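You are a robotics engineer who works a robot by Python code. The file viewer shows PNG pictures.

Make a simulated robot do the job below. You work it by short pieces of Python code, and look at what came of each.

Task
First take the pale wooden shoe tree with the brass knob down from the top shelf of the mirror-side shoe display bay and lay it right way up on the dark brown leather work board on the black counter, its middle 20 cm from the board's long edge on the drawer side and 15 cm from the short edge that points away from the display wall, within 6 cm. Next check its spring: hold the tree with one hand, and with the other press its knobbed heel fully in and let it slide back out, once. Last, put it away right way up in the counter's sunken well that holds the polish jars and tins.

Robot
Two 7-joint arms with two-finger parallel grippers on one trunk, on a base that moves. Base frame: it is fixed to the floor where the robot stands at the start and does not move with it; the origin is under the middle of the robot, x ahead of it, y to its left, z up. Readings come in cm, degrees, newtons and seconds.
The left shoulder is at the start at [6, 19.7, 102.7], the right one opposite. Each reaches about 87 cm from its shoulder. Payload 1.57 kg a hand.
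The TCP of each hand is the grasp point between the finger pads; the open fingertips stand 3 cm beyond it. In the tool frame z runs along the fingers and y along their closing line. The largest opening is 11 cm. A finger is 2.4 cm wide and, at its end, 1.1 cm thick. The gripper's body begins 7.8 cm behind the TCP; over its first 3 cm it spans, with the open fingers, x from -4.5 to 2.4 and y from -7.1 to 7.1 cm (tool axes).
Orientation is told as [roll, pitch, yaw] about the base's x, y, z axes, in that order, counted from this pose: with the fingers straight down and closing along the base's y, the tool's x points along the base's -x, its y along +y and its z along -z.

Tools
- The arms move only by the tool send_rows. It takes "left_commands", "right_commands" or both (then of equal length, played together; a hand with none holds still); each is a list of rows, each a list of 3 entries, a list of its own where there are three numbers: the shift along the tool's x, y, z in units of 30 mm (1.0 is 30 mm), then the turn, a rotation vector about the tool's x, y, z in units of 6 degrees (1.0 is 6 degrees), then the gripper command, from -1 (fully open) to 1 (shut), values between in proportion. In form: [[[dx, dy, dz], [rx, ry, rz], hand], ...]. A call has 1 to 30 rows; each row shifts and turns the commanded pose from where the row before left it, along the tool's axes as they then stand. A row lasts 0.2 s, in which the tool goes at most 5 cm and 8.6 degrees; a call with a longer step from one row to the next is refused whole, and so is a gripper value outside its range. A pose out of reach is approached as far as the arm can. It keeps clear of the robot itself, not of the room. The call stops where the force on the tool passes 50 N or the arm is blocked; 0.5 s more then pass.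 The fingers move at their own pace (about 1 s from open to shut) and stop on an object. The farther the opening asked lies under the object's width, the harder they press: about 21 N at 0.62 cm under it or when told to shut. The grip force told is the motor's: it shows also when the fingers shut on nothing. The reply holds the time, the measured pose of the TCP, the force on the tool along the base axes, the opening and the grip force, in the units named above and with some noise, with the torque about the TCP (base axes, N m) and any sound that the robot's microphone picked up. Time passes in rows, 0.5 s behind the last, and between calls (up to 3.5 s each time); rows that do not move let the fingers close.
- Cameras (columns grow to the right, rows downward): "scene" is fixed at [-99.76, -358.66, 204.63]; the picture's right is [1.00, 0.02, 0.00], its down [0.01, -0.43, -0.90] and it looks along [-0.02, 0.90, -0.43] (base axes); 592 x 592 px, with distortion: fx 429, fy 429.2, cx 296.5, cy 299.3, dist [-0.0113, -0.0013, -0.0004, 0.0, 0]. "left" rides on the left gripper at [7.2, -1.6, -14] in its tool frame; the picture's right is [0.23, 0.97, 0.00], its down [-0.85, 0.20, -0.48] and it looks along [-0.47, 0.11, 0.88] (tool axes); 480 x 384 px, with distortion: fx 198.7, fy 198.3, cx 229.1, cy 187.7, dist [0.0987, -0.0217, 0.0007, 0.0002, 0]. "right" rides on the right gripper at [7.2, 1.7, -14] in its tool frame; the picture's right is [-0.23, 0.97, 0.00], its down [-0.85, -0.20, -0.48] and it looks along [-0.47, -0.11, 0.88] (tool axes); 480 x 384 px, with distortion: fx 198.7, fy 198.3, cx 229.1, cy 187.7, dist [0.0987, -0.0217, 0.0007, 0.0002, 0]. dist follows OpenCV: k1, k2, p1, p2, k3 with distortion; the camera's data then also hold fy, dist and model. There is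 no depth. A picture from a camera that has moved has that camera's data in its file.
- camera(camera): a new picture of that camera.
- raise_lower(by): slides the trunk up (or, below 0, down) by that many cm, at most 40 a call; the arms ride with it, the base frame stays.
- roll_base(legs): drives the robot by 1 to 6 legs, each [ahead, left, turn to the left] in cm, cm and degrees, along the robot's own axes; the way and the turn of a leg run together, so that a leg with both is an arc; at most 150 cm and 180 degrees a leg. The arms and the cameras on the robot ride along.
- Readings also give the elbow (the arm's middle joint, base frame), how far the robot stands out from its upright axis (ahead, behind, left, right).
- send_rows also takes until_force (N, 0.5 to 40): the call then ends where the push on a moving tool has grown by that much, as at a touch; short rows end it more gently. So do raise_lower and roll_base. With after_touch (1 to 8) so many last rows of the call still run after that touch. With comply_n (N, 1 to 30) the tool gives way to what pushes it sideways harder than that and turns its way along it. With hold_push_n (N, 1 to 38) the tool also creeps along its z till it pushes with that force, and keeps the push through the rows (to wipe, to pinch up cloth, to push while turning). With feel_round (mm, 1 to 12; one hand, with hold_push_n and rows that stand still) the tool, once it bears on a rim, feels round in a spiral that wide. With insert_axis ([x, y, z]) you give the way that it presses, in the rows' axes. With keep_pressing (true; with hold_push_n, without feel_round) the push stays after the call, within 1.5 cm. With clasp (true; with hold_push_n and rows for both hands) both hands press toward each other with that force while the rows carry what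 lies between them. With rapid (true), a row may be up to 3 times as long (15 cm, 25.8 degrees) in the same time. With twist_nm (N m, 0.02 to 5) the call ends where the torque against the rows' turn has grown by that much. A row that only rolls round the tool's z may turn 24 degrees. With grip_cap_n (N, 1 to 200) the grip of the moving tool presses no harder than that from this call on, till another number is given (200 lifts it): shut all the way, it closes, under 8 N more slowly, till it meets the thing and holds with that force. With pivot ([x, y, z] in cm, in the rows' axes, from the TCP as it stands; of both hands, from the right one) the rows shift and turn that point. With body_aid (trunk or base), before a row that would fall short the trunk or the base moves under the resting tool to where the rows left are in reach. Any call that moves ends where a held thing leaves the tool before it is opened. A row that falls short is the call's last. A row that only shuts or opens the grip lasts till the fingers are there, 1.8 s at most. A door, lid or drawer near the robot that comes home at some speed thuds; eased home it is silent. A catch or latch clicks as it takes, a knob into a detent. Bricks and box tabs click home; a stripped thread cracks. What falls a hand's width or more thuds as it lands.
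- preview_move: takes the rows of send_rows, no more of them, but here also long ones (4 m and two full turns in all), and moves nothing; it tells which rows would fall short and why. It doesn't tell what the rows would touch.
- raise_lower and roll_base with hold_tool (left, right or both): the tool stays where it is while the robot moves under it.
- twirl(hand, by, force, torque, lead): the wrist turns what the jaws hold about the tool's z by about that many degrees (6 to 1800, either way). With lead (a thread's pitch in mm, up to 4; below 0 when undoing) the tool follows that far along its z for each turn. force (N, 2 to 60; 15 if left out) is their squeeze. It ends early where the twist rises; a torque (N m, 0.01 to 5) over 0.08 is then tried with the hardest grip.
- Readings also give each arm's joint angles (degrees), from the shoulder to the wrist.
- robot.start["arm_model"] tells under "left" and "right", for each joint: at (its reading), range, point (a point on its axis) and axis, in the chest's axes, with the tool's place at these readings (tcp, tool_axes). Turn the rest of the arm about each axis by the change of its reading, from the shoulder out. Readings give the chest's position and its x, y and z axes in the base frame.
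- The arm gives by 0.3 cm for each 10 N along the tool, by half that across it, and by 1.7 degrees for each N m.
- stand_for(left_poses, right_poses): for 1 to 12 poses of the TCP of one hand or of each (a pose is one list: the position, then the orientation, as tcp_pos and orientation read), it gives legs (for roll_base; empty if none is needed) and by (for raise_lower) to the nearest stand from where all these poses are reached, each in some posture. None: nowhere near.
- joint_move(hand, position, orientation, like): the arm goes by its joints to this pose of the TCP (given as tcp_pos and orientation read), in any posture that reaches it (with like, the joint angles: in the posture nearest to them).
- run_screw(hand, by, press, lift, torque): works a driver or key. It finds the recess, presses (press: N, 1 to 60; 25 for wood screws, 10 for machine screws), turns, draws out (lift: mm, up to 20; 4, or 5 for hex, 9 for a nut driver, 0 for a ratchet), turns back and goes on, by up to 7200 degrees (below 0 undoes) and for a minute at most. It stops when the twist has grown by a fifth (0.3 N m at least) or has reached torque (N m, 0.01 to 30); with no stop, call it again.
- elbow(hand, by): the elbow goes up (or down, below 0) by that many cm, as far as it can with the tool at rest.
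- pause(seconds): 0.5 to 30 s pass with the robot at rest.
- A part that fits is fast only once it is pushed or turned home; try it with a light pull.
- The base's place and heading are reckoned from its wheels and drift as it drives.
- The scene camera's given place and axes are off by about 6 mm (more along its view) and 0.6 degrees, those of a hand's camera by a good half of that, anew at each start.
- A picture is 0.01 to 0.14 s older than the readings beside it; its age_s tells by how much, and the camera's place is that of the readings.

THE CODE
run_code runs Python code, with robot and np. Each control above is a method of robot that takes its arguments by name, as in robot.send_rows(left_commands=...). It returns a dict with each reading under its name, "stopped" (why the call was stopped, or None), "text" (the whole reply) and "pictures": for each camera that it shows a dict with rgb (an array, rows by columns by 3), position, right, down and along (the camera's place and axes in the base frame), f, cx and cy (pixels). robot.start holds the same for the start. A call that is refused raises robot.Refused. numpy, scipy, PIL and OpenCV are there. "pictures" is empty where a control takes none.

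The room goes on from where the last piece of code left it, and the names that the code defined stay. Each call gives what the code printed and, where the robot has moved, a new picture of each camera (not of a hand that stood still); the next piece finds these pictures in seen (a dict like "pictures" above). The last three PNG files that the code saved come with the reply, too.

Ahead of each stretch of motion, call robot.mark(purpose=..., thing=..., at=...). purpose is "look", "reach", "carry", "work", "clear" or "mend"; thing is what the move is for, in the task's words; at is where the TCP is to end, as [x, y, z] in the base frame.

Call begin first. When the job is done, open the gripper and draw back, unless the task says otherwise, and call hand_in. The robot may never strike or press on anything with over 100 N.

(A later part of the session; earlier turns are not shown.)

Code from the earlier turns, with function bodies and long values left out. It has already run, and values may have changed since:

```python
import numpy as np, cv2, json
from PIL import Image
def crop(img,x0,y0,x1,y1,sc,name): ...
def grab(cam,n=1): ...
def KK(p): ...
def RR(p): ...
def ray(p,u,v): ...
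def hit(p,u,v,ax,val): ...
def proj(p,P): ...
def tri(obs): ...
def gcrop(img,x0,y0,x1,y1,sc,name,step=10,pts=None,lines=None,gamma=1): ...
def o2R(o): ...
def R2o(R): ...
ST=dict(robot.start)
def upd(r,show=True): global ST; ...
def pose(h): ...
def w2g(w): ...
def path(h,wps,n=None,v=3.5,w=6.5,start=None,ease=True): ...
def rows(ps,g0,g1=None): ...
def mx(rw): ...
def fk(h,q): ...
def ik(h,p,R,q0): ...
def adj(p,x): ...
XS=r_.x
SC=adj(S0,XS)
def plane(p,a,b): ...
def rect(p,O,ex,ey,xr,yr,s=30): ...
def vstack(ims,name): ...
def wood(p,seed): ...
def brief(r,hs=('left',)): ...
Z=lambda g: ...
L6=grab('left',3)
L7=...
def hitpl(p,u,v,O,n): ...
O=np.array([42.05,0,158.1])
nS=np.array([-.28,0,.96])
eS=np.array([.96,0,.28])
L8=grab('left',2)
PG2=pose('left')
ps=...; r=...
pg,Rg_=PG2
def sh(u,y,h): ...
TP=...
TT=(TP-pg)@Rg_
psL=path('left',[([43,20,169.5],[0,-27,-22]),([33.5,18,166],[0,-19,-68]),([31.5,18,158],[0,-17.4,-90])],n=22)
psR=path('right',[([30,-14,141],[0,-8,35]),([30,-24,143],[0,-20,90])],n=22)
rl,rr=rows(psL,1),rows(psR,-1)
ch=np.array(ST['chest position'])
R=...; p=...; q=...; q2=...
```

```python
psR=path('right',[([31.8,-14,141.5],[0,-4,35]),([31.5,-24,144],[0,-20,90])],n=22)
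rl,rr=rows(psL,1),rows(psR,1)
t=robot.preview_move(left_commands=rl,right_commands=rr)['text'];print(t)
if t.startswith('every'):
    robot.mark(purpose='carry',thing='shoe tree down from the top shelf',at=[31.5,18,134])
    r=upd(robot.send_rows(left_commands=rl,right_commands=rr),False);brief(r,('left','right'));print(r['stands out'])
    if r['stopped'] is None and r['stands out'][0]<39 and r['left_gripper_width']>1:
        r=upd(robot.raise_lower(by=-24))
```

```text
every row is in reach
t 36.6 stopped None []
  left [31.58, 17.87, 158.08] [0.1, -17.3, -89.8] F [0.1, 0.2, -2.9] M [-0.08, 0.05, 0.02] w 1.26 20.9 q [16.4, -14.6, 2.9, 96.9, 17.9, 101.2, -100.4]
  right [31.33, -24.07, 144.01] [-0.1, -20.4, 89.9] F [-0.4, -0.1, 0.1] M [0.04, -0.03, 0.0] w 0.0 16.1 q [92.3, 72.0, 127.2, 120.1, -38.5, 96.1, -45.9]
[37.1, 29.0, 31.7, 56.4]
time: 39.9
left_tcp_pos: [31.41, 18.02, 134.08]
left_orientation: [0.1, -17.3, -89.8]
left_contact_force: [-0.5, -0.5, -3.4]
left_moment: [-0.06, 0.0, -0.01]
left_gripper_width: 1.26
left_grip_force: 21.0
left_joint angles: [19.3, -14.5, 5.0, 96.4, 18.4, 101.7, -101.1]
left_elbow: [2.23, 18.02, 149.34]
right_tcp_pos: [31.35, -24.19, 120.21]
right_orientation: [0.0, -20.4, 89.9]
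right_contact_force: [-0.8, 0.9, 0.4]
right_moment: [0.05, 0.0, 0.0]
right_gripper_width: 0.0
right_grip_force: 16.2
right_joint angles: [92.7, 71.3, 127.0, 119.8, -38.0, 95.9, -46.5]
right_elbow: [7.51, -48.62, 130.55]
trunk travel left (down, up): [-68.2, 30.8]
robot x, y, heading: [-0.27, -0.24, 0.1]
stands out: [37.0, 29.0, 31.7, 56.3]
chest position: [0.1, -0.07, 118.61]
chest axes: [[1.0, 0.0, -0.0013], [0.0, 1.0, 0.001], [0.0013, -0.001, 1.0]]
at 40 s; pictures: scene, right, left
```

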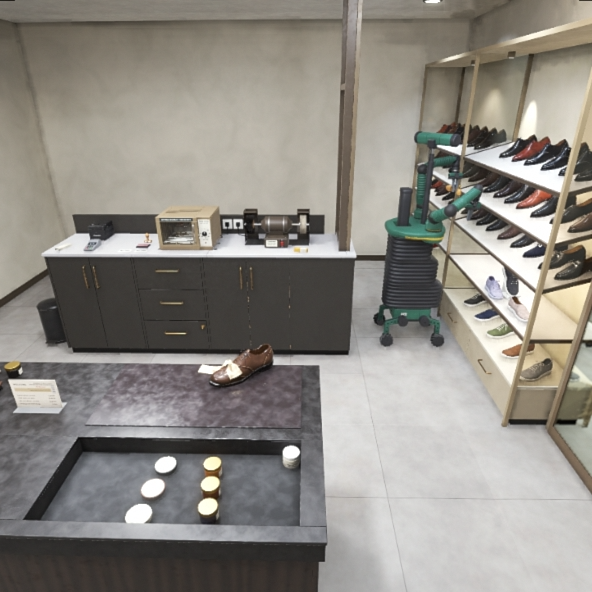

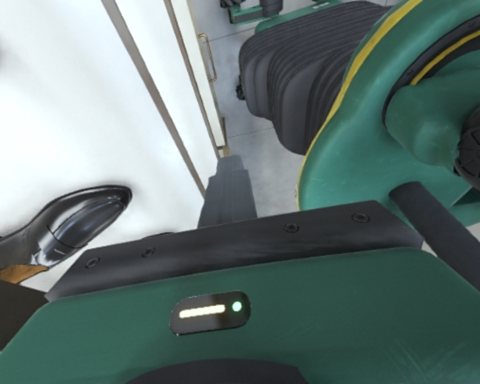

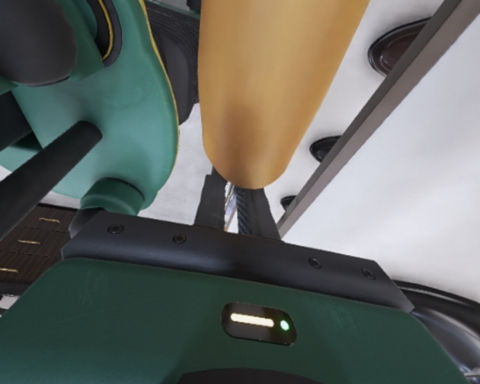

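```python
L10=grab('left',4);gcrop(L10['rgb'],0,180,110,320,8,'a.png',gamma=.6)
for uv in [(40,204),(60,206),(78,208)]: print(hit(L10,*uv,2,0))
print(proj(L10,[[-92,-195,0],[-140,-195,0],[-200,-195,0],[-140,-195,95],[-200,-195,95],[-250,-195,95]]))
```

```text
[-154.62 -207.15    0.  ]
[-133.52 -204.76    0.  ]
[-114.2  -202.98    0.  ]
[[  96.99  207.27]
 [  50.32  199.75]
 [ -13.86  189.38]
 [ -36.47  289.99]
 [-124.24  278.61]
 [-179.53  264.03]]
at 40 s; pictures: a.png
```

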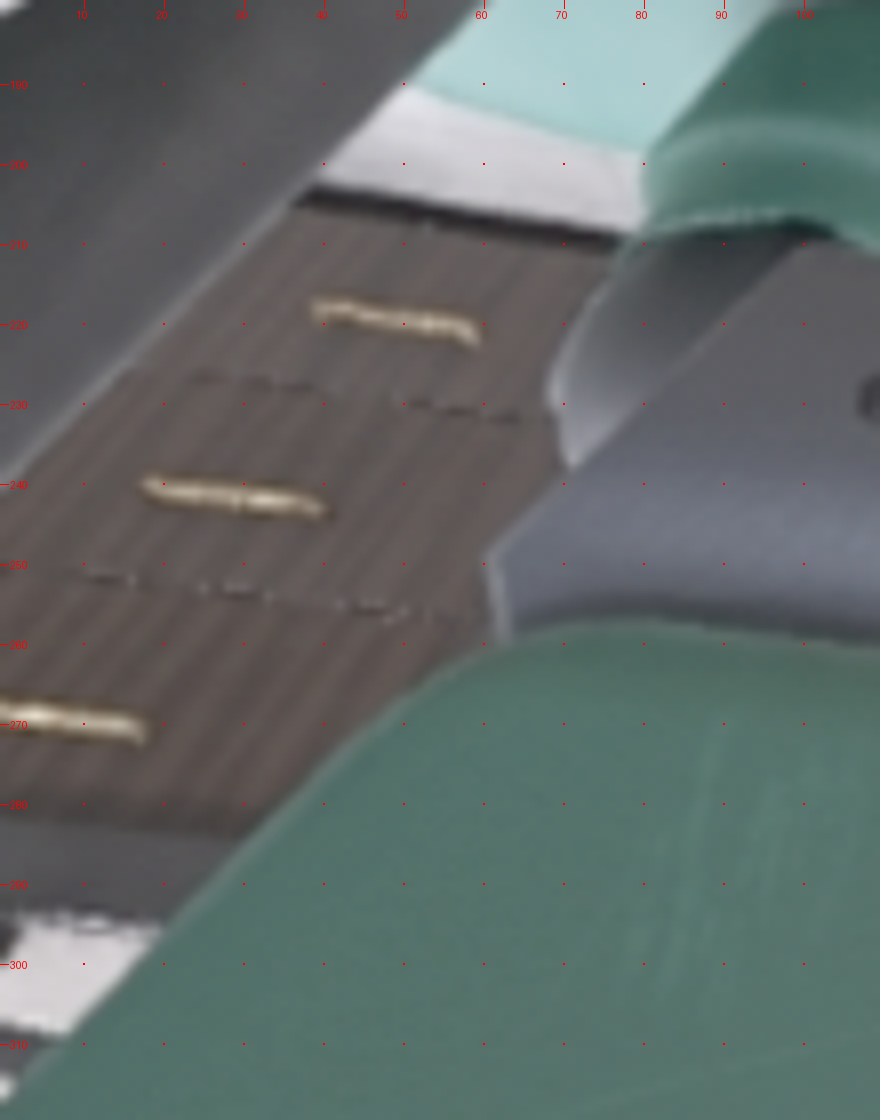

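```python
o1,n1=plane(SC,(318.5,365),(20,362));o,d=ray(L10,5,294);print('edge',o+d*((o1-o)@n1)/(d@n1))
robot.mark(purpose='carry',thing='shoe tree to the leather work board',at=[-165.5,-215.5,98.7])
r=upd(robot.roll_base(legs=[[-12,-45,0],[0,-135,-90]]))
```

```text
edge [-111.64 -195.1    94.98]
time: 49.1
left_tcp_pos: [-77.34, -163.66, 133.99]
left_orientation: [0.0, -17.4, -178.7]
left_contact_force: [-0.9, 0.4, -3.7]
left_moment: [0.02, 0.08, 0.0]
left_gripper_width: 1.26
left_grip_force: 21.3
left_joint angles: [19.3, -14.5, 4.8, 96.9, 18.4, 101.4, -101.4]
left_elbow: [-78.04, -134.39, 149.52]
right_tcp_pos: [-119.44, -164.19, 119.99]
right_orientation: [0.1, -20.1, 1.2]
right_contact_force: [0.0, 0.1, 0.0]
right_moment: [-0.01, 0.01, -0.02]
right_gripper_width: 0.0
right_grip_force: 16.1
right_joint angles: [92.6, 71.2, 126.9, 120.1, -38.0, 95.7, -46.3]
right_elbow: [-144.62, -141.12, 130.5]
trunk travel left (down, up): [-68.2, 30.8]
robot x, y, heading: [-96.43, -132.22, -88.8]
stands out: [37.1, 33.1, 32.0, 56.2]
chest position: [-96.12, -132.66, 118.66]
chest axes: [[0.0204, -0.9998, -0.0012], [0.9998, 0.0204, 0.0003], [-0.0003, -0.0012, 1.0]]
cut short: leg 2
at 49 s; pictures: scene, right, left
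```

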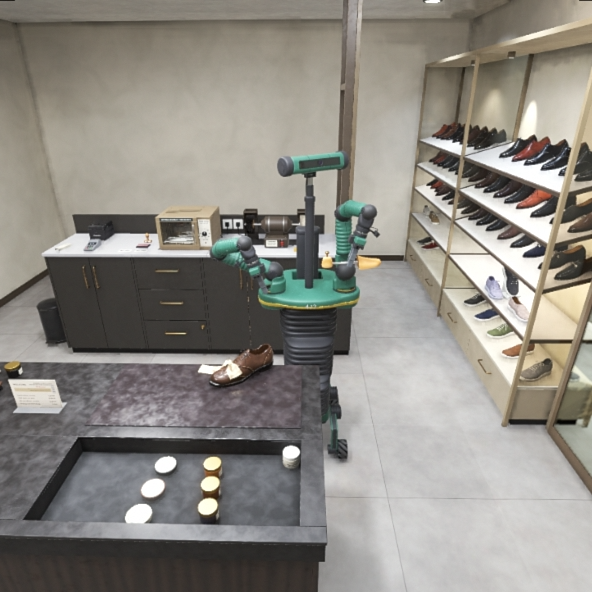

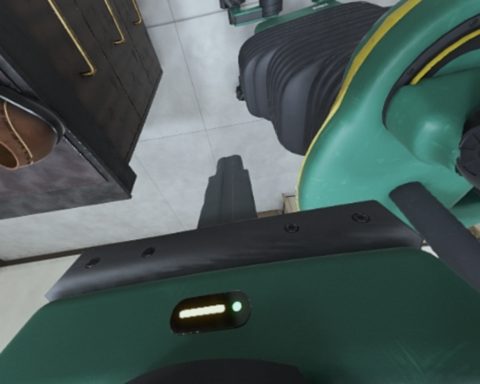

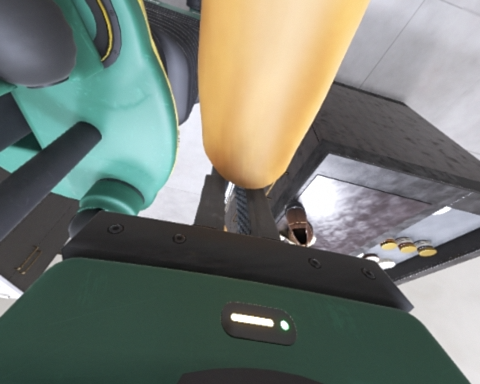

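```python
print(r['stopped'])
R1=grab('right',3);L11=grab('left',3);S4=adj(grab('scene',3),XS)
gcrop(R1['rgb'],0,0,200,260,4,'a.png',20,gamma=.6,pts=proj(R1,[[-92.35,-195.36,95],[-99.83,-195.38,95.5]]))
gcrop(L11['rgb'],260,60,480,300,4.5,'b.png',20,gamma=.7,pts=proj(L11,[[-92.35,-195.36,95],[-99.83,-195.38,95.5],[-100.55,-236.2,95.5],[-100.34,-242.5,95]]))
p,R=pose('left');p2,R2=pose('right')
gcrop(S4['rgb'],200,190,400,320,6,'c.png',20,pts=proj(S4,np.r_[TT@R.T+p,[p,p2+3*R2[:,2],ST['left_elbow'],ST['right_elbow']]]))
```

```text
None
at 49 s; pictures: a.png, b.png, c.png
```

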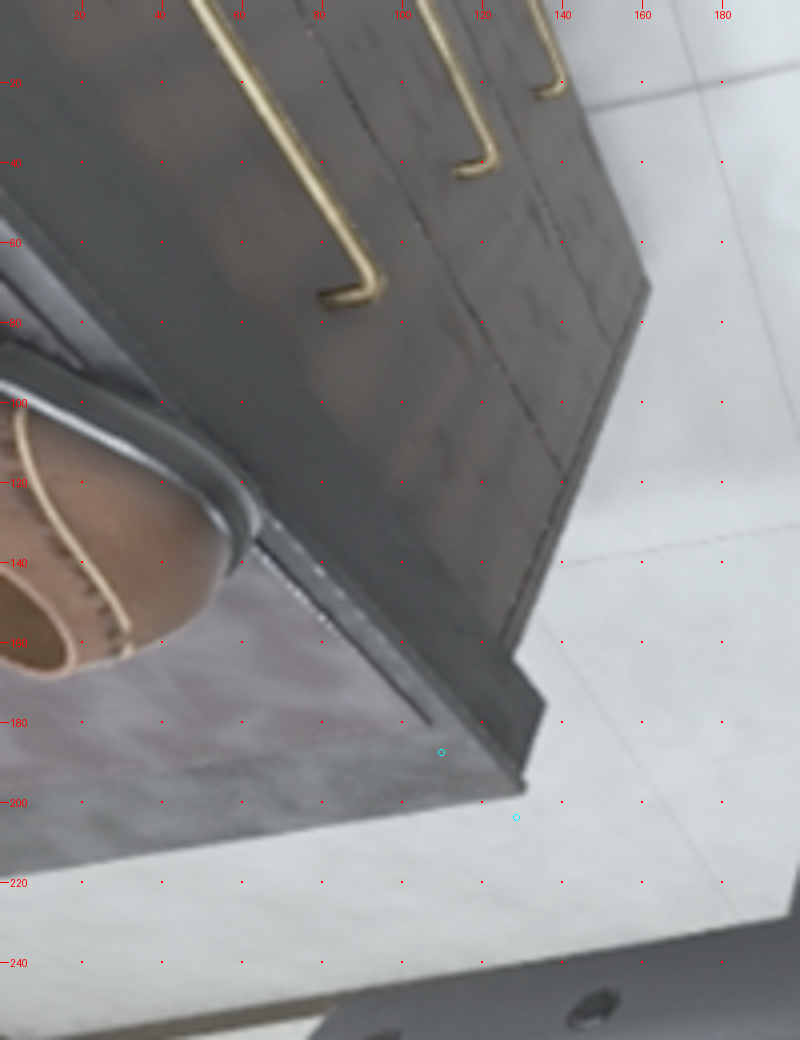

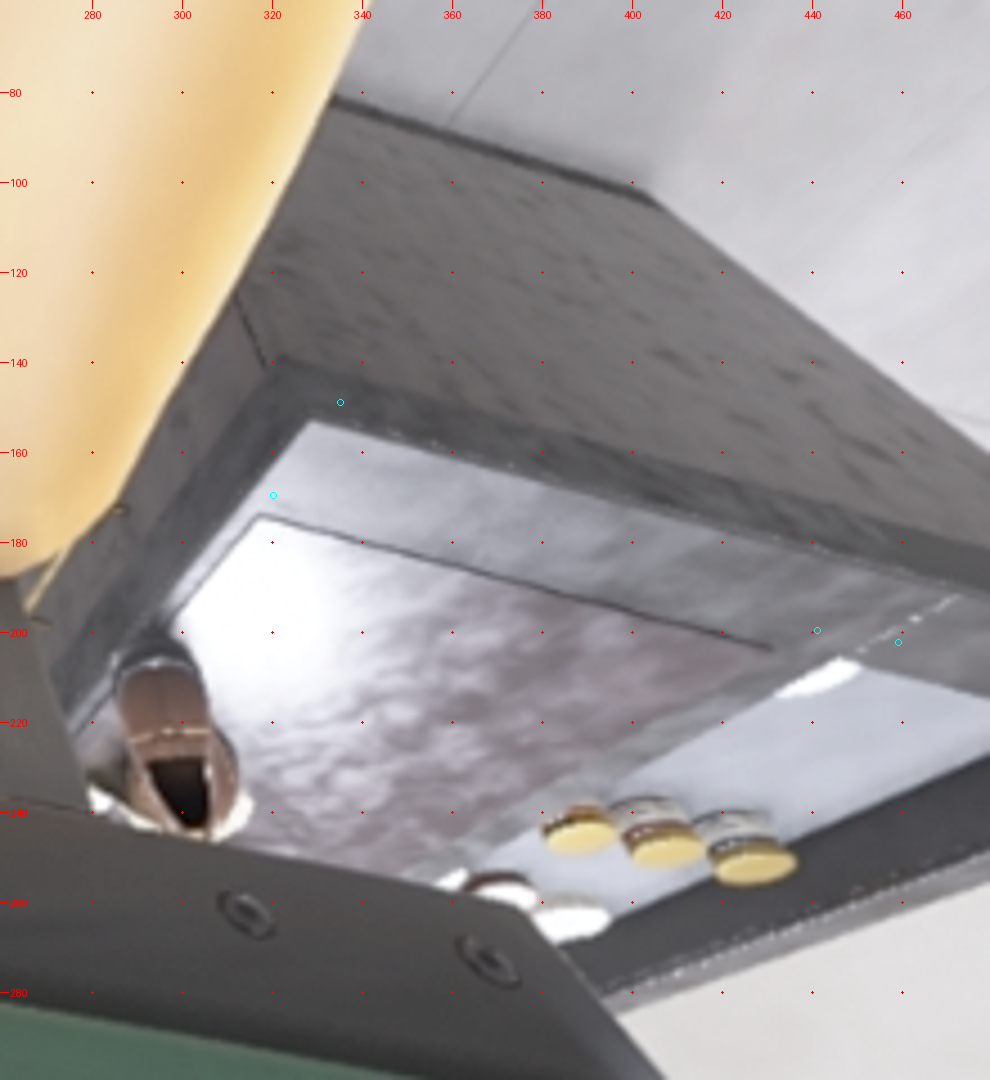

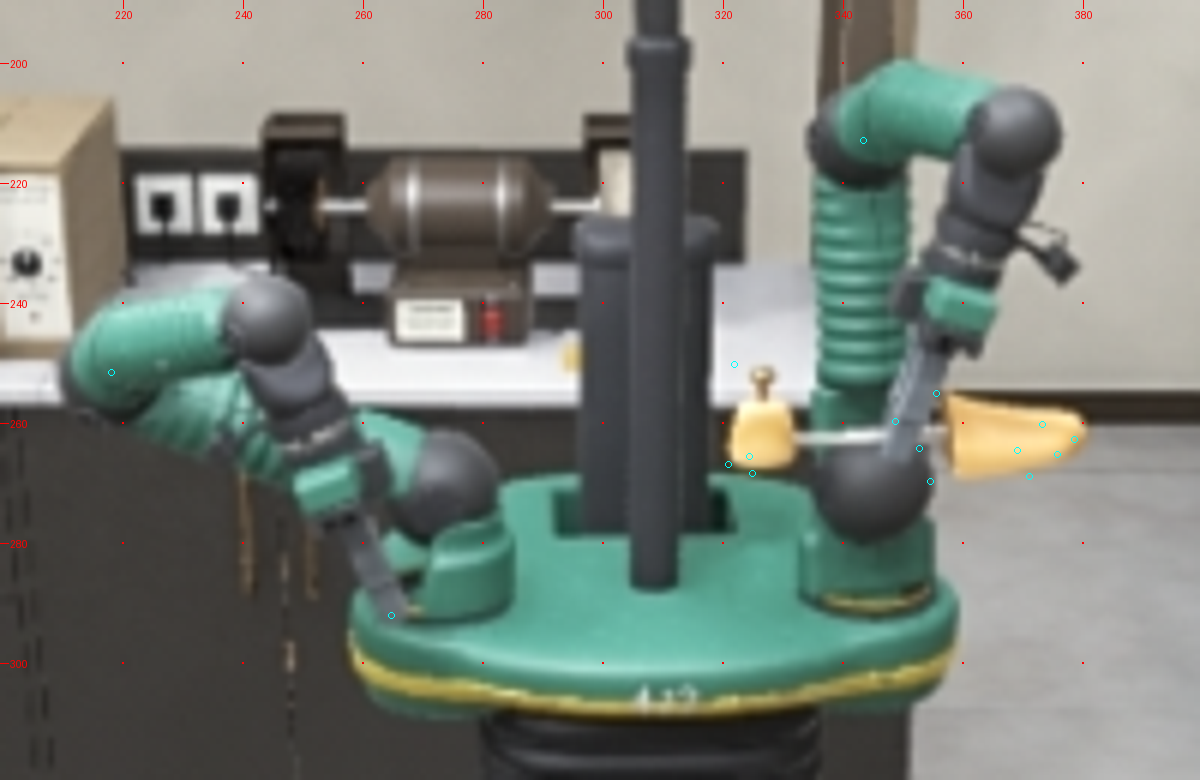

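```python
print('counter corner',tri([(R1,130.5,197.5),(L11,328.3,152.7)]))
print('board corner',tri([(R1,107.5,181),(L11,317,173.8)]))
print('board far corner',hit(L11,431,203.8,2,95.3),'edge',hit(R1,0,67,2,95.3),hit(R1,107.5,181,2,95.3),hit(L11,317,173.8,2,95.3))
p,R=pose('left')
vstack([rect(S4,p+[1,0,0],[1,0,0],[0,0,1],(-20,22),(-8,20),28)],'a.png')
vstack([rect(SC,[0,0,95.2],[1,0,0],[0,1,0],(-215,-85),(-290,-185),9)],'b.png')
```

```text
counter corner (array([ -94.07, -194.27,   94.56]), [0.3173591215350471, 0.3173591215349719])
board corner (array([-101.64, -195.22,   95.2 ]), [0.3333348441590379, 0.3333348441590516])
board far corner [-103.22 -235.68   95.3 ] edge [-125.45 -193.63   95.3 ] [-101.85 -194.68   95.3 ] [-101.75 -195.55   95.3 ]
at 49 s; pictures: a.png, b.png
```

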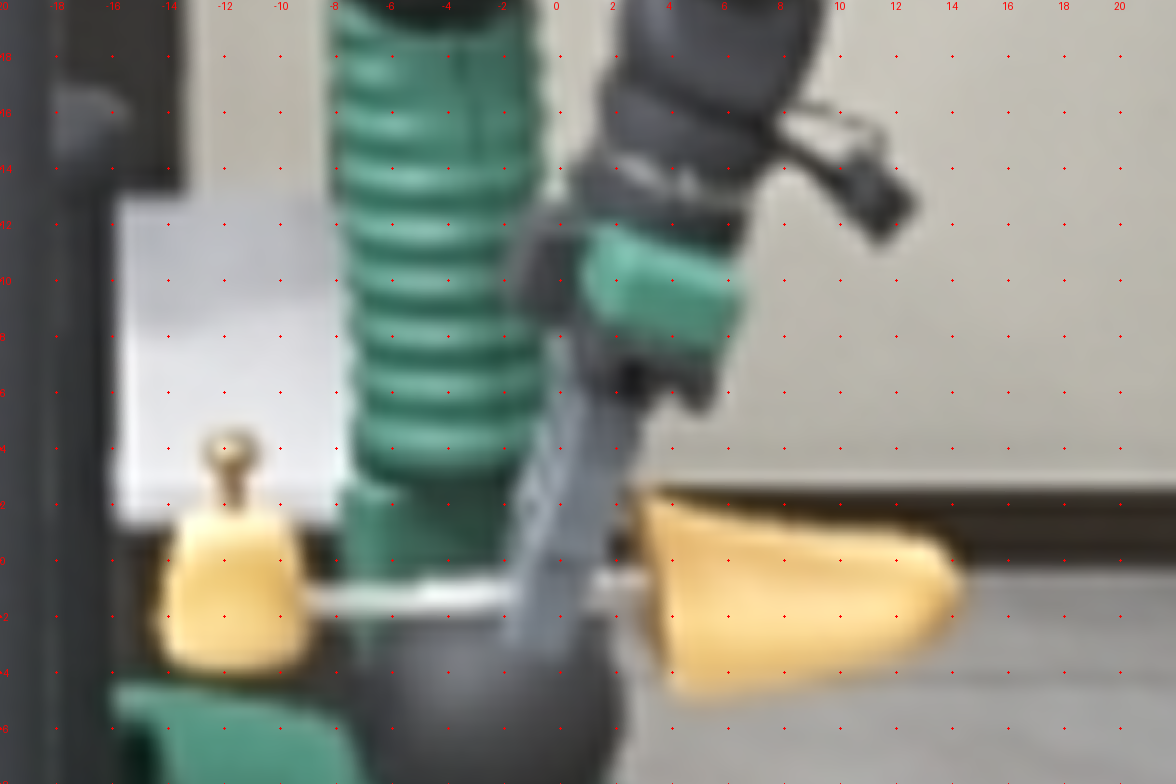

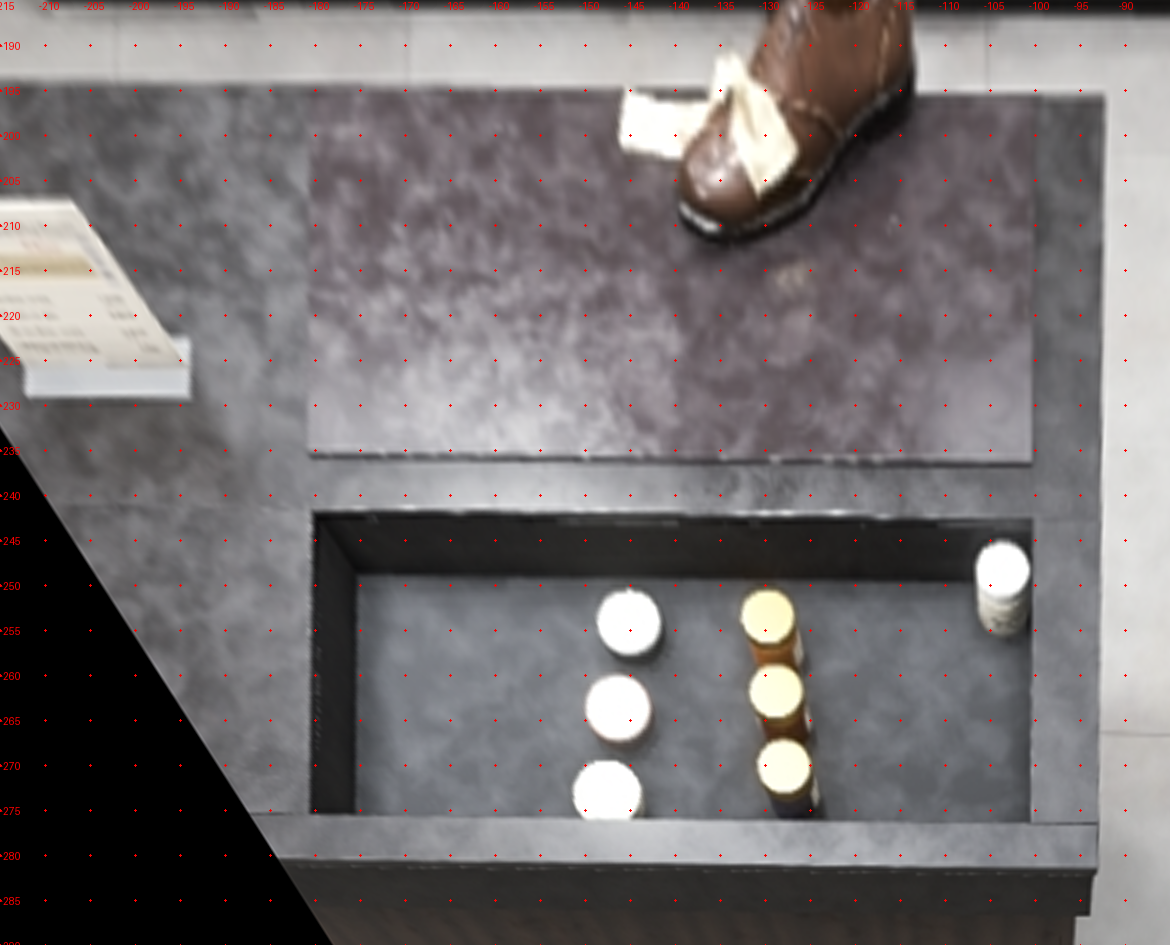

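```python
def leg(a,b):
    th=np.radians(((b[2]-a[2]+180)%360)-180);h=np.radians(a[2])
    d=np.array([[np.cos(h),np.sin(h)],[-np.sin(h),np.cos(h)]])@(np.array(b[:2])-a[:2])
    if abs(th)>1e-6:
        V=np.array([[np.sin(th),-(1-np.cos(th))],[1-np.cos(th),np.sin(th)]])/th;d=np.linalg.solve(V,d)
    return [float(d[0]),float(d[1]),float(np.degrees(th))]
lg=leg(ST['robot x, y, heading'],[-170,-153.8,-92.2]);print(lg)
robot.mark(purpose='carry',thing='shoe tree to the leather work board',at=[-167.4,-212.7,98.8])
r=upd(robot.roll_base(legs=[lg]))
R2=grab('right',3);L12=grab('left',3);S5=adj(grab('scene',3),XS)
gcrop(R2['rgb'],0,0,240,280,4,'a.png',20,gamma=.6)
gcrop(L12['rgb'],260,0,480,300,4,'b.png',20,gamma=.7)
```

```text
[22.22445023431645, -73.3896475966592, -3.4000000000000057]
time: 53.8
left_tcp_pos: [-151.86, -185.92, 133.98]
left_orientation: [0.1, -17.2, 177.6]
left_contact_force: [0.5, -0.3, -2.2]
left_moment: [0.02, 0.08, 0.02]
left_gripper_width: 1.26
left_grip_force: 20.8
left_joint angles: [19.2, -14.6, 5.1, 96.8, 18.4, 101.3, -101.1]
left_elbow: [-150.4, -156.43, 149.76]
right_tcp_pos: [-193.85, -183.75, 120.0]
right_orientation: [0.1, -20.4, -2.8]
right_contact_force: [-1.1, -0.7, 0.1]
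right_moment: [-0.02, -0.01, -0.01]
right_gripper_width: 0.0
right_grip_force: 15.9
right_joint angles: [92.7, 71.4, 126.9, 120.0, -38.1, 95.9, -46.5]
right_elbow: [-217.39, -158.89, 130.88]
trunk travel left (down, up): [-68.2, 30.8]
robot x, y, heading: [-168.19, -153.69, -92.8]
stands out: [37.1, 33.1, 31.6, 56.4]
chest position: [-168.4, -153.82, 118.62]
chest axes: [[-0.0464, -0.9989, -0.0012], [0.9989, -0.0464, 0.0012], [-0.0013, -0.0011, 1.0]]
at 54 s; pictures: scene, right, left, a.png, b.png
```

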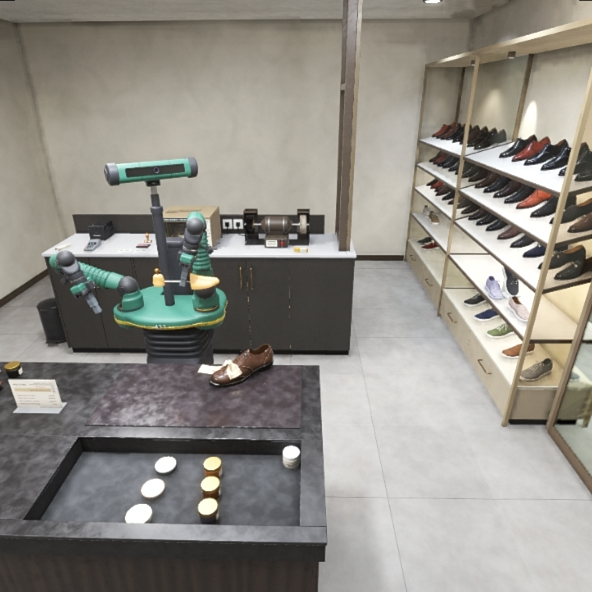

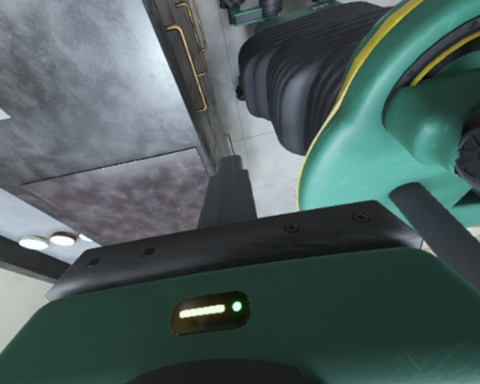

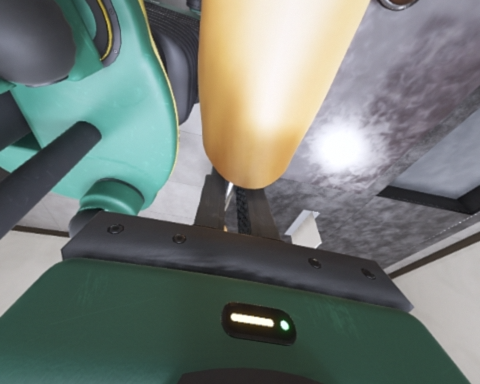

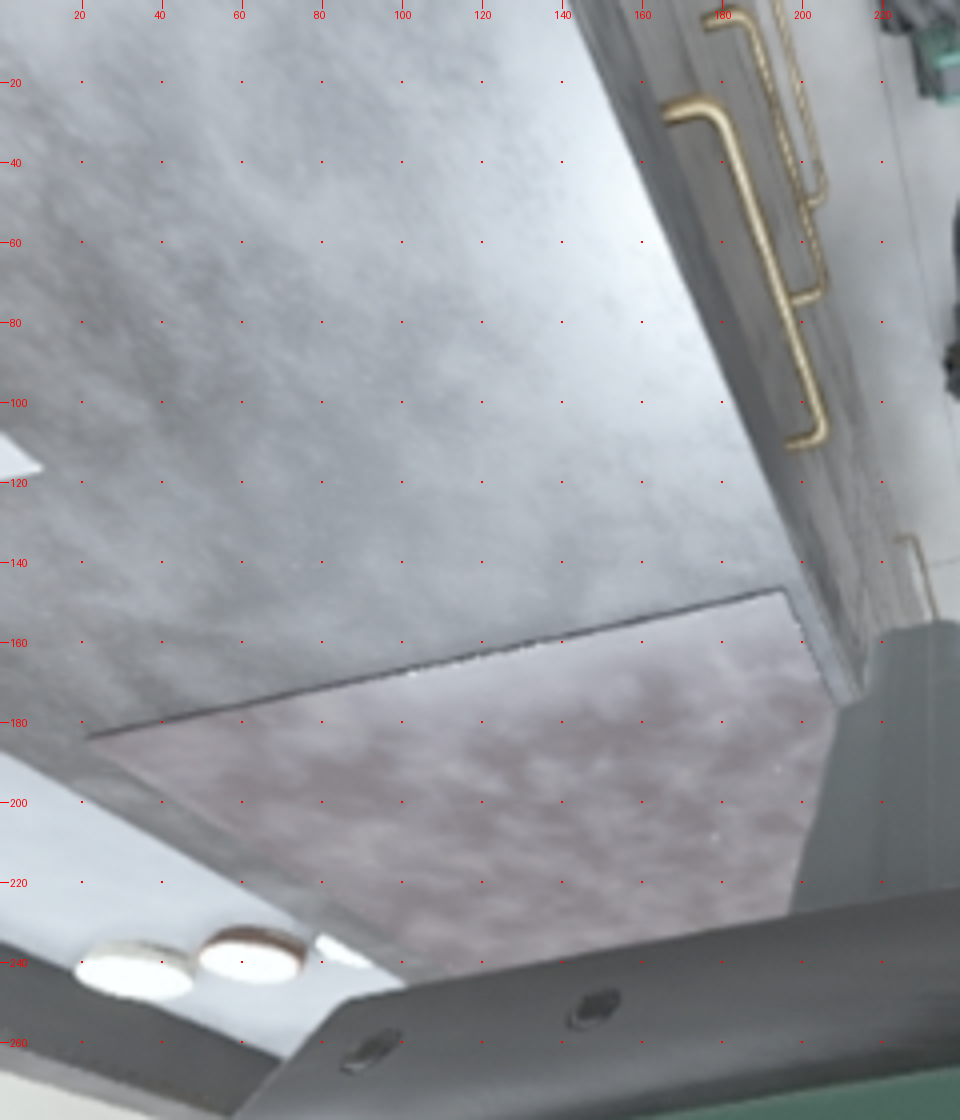

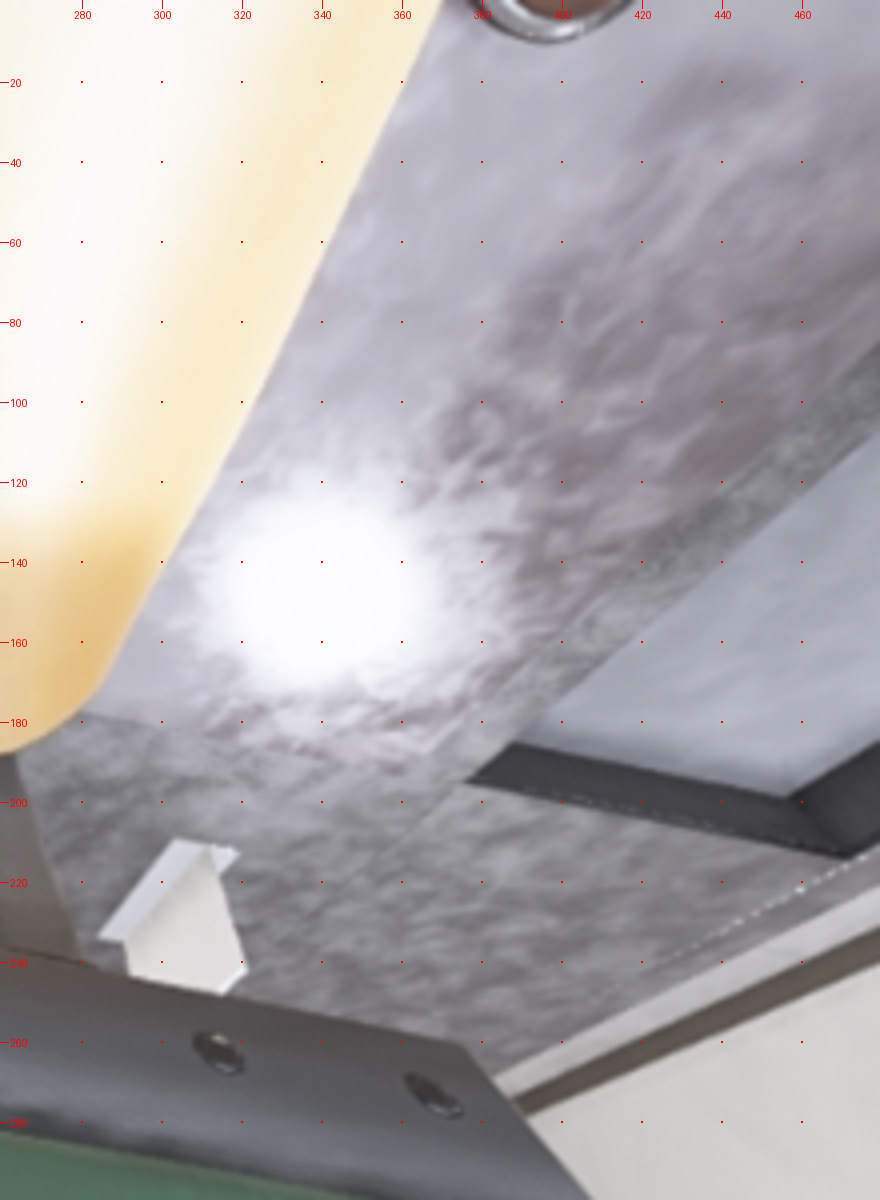

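```python
A=hit(R2,195,147,2,95.2);B=hit(R2,21,184.3,2,95.2);print(A,B,np.linalg.norm(A-B))
print('sign corner',tri([(R2,11,116.5),(L12,303.5,209)]),'sign top',hit(L12,321.5,242,0,-196.3))
print('well',hit(L12,375.5,194.5,2,94.8),hit(L12,471,214,2,94.8),hit(L12,457,199,0,-185.2))
print('short edge L',hit(L12,280,177.5,2,95.2),'shoe toe',hit(L12,396,10,2,96))
ey=(A-B)/np.linalg.norm(A-B);ex=np.array([ey[1],-ey[0],0]);print(ex,np.degrees(np.arctan2(ex[1],ex[0])))
TG=A+15*ex-20*ey;print('target',TG)
yw=np.degrees(np.arctan2(ex[1],ex[0]))
RL=o2R([-.5,-17.4,180+yw]);PL=TG+.0*ex+[0,0,3.6]
RRp=o2R([0,-20,yw]);PR=TG-19*ex+[0,0,14]
psL=path('left',[(PL+[3,6,16],RL),(PL+[0,0,1.6],RL)],n=18)
psR=path('right',[(PR,RRp)],n=18)
rl,rr=rows(psL,1),rows(psR,1);print(mx(rl),mx(rr))
print(robot.preview_move(left_commands=rl,right_commands=rr)['text'])
print('right cam',PR+RRp@[7.2,1.7,-14],'body',PR+RRp@[2.4,-6,-7.8])
```

```text
[-181.23 -192.45   95.2 ] [-183.18 -232.04   95.2 ] 39.64346499023384
sign corner (array([-195.85, -219.49,   94.98]), [0.49394525844563447, 0.4939452584456619]) sign top [-196.3  -223.39  108.31]
well [-183.26 -238.72   94.8 ] [-184.64 -272.11   94.8 ] [-185.2  -273.65   87.21]
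short edge L [-182.67 -205.84   95.2 ] shoe toe [-141.33 -210.33   96.  ]
[ 1.   -0.05  0.  ] -2.822001587206891
target [-167.23 -213.16   95.2 ]
(18, np.float64(3.141644782037845), np.float64(0.0795422423979776)) (18, np.float64(1.9381629149510124), np.float64(0.025600801772110215))
every row is in reach
right cam [-197.66 -209.96  119.89] body [-191.42 -217.97  115.71]
at 54 s; pictures: scene
```

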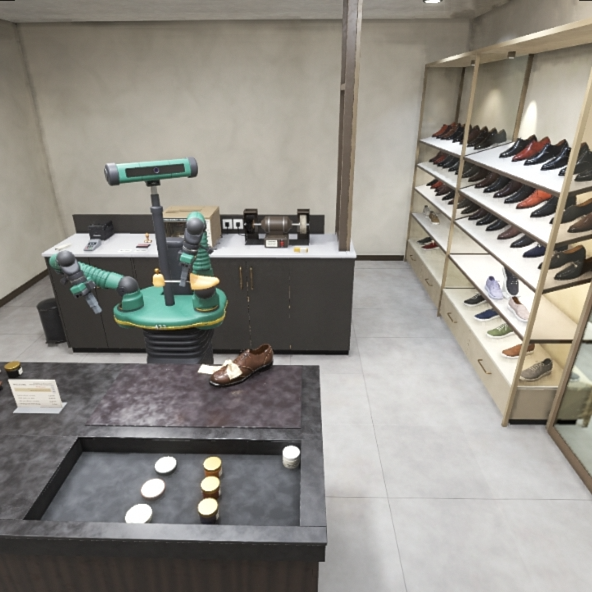

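```python
robot.mark(purpose='carry',thing='shoe tree onto the leather work board',at=[float(x) for x in PL])
r=upd(robot.send_rows(left_commands=rl,right_commands=rr),False);brief(r,('left','right'))
if r['stopped'] is None and r['left_contact_force'][2]<-1:
    ps=path('left',[(PL-[0,0,.7],RL)],n=10,ease=False)
    r=upd(robot.send_rows(left_commands=rows(ps,1),until_force=3.5),False);brief(r)
R3=grab('right',3);S6=adj(grab('scene',3),XS)
gcrop(R3['rgb'],100,60,380,260,4,'a.png',20)
gcrop(S6['rgb'],40,280,240,440,6,'b.png',20)
```

```text
t 58.4 stopped None []
  left [-167.38, -213.27, 100.44] [-0.6, -17.3, 177.1] F [0.0, 0.1, -3.2] M [-0.03, 0.07, -0.01] w 1.26 21.3 q [-0.5, 49.4, 15.0, 71.9, 6.9, 57.2, -83.9]
  right [-186.26, -212.23, 109.12] [0.0, -19.8, -2.7] F [0.4, 0.5, 0.0] M [-0.01, 0.0, -0.04] w 0.0 15.3 q [40.3, 74.0, 92.3, 70.4, -58.8, 86.7, -58.2]
t 60.5 stopped stopped in row 8 (left hand): the force on the tool changed by as much as was asked; the commanded pose now lies on the row's line, as far along as the tool got ["stopped in row 8 (left hand): the force on the tool changed by as much as was asked; the commanded pose now lies on the row's line, as far along as the tool got"]
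  left [-167.3, -213.0, 99.07] [-0.6, -17.3, 177.1] F [0.4, -0.5, -2.1] M [-0.02, 0.07, -0.02] w 1.26 21.1 q [-0.3, 50.3, 15.1, 73.1, 6.8, 55.3, -84.3]
at 61 s; pictures: scene, right, left, a.png, b.png
```

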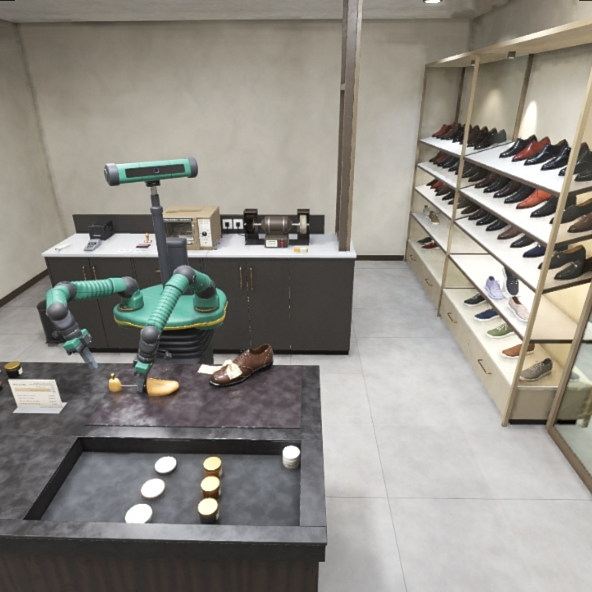

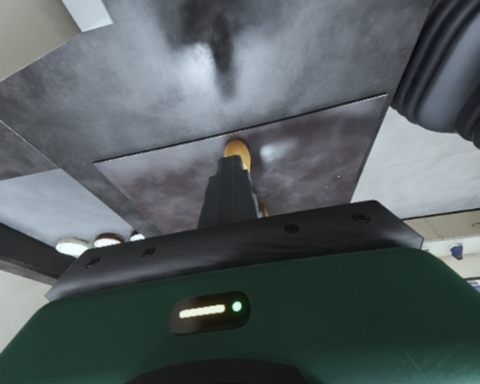

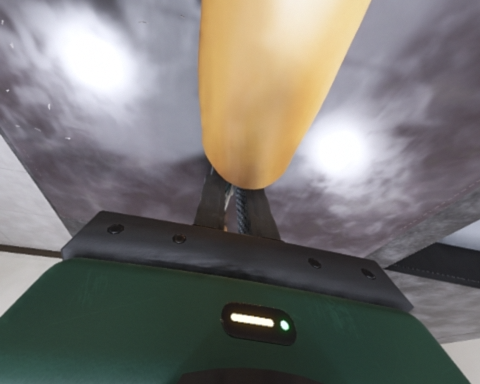

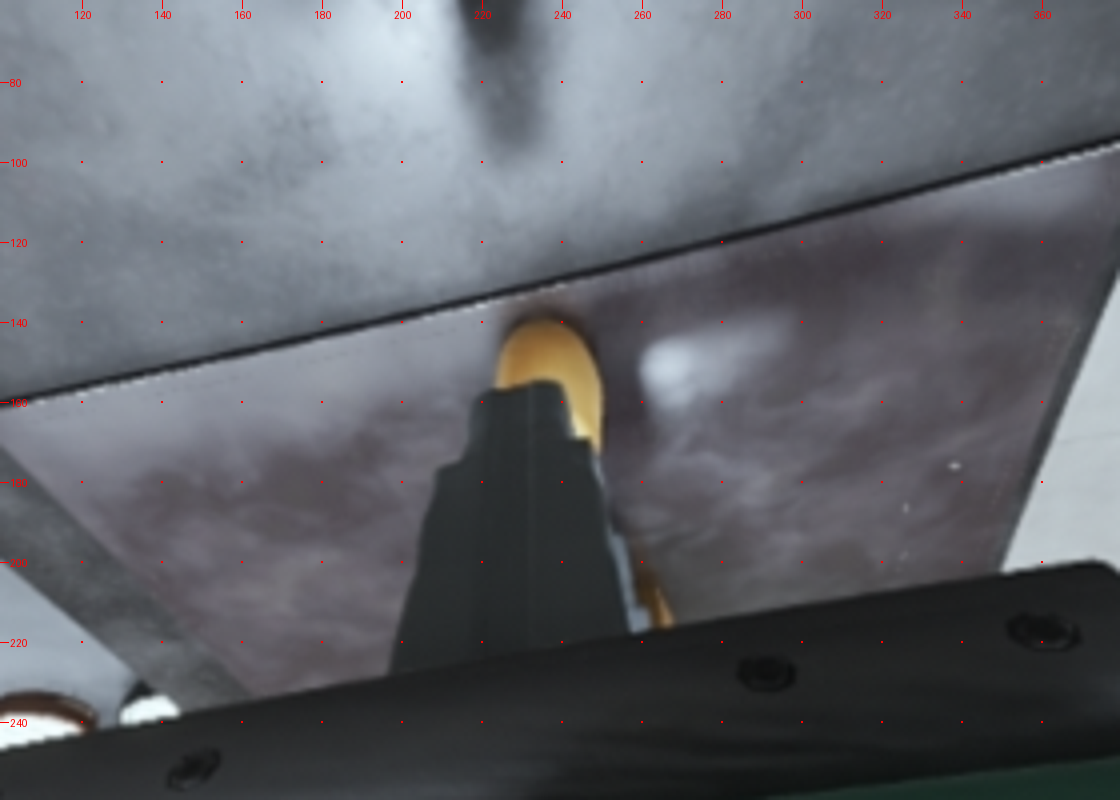

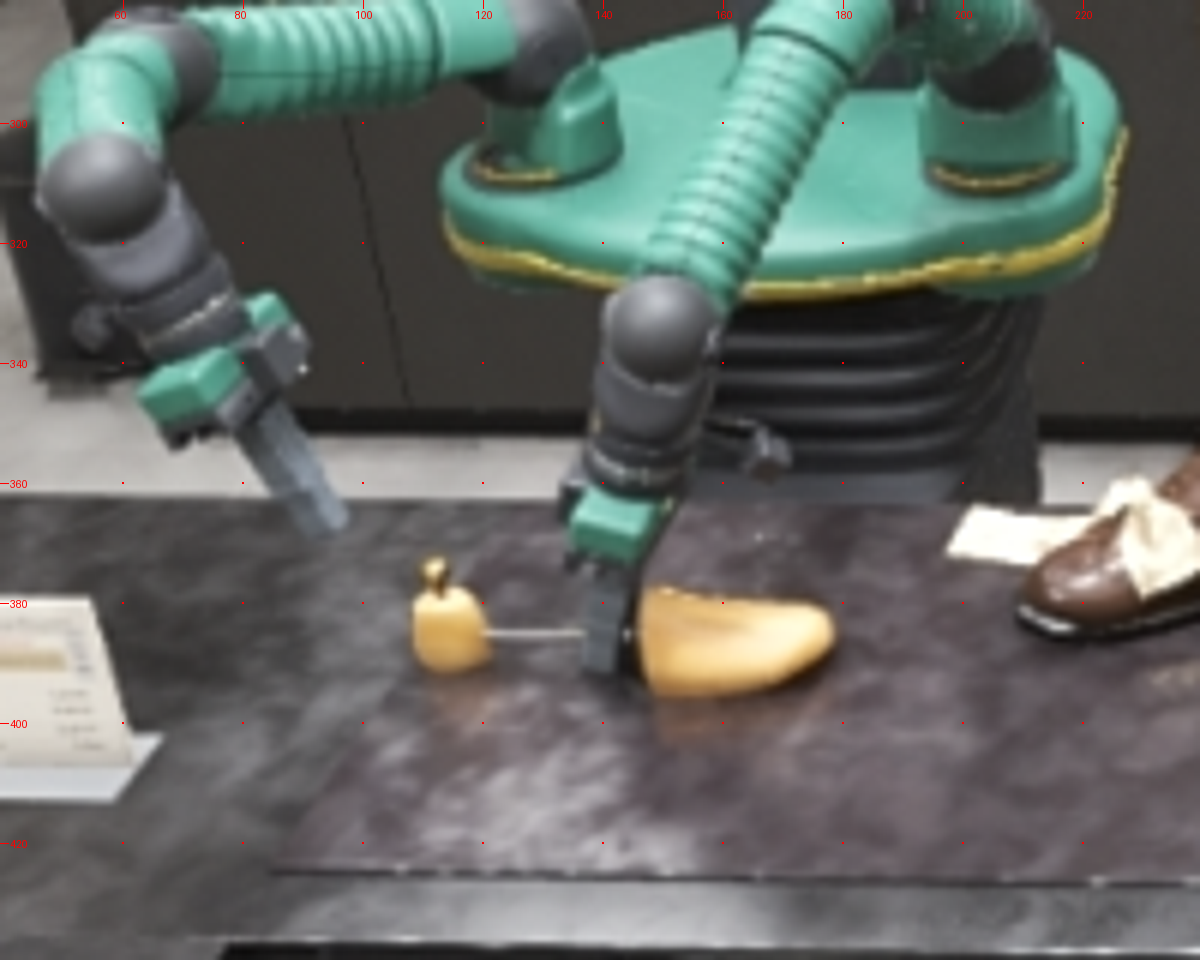

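```python
p,R=pose('left')
robot.mark(purpose='clear',thing='shoe tree laid on the work board',at=[float(x) for x in p])
ps=path('left',[(p+[0,0,-.1],R)],n=1,ease=False)
r=upd(robot.send_rows(left_commands=rows(ps,w2g(7))+[Z(w2g(7))]*11),False);brief(r)
L13=grab('left',3);R4=grab('right',3);S7=adj(grab('scene',4),XS)
gcrop(L13['rgb'],100,60,380,260,4,'a.png',20)
vstack([rect(S7,[0,0,97.6],[1,0,0],[0,1,0],(-190,-140),(-225,-200),22),rect(S7,[0,0,95.3],[1,0,0],[0,1,0],(-190,-130),(-240,-190),12)],'b.png')
A2=hit(R4,386.5,93.8,2,95.3);B2=hit(R4,92.5,162.7,2,95.3);print(A2,B2,np.linalg.norm(A2-B2))
print('heel back',hit(R4,235,139.5,2,95.9),hit(R4,235,139.5,2,96.3))
```

```text
t 63.0 stopped None []
  left [-167.27, -212.93, 98.99] [-0.7, -17.3, 177.1] F [0.2, -0.3, 0.6] M [0.01, 0.0, -0.01] w 6.96 0.1 q [-0.3, 50.5, 15.1, 73.0, 6.8, 55.3, -84.3]
[-180.7  -192.06   95.3 ] [-182.72 -232.85   95.3 ] 40.84304446134378
heel back [-180.79 -211.54   95.9 ] [-181.07 -211.52   96.3 ]
at 63 s; pictures: scene, left, a.png, b.png
```

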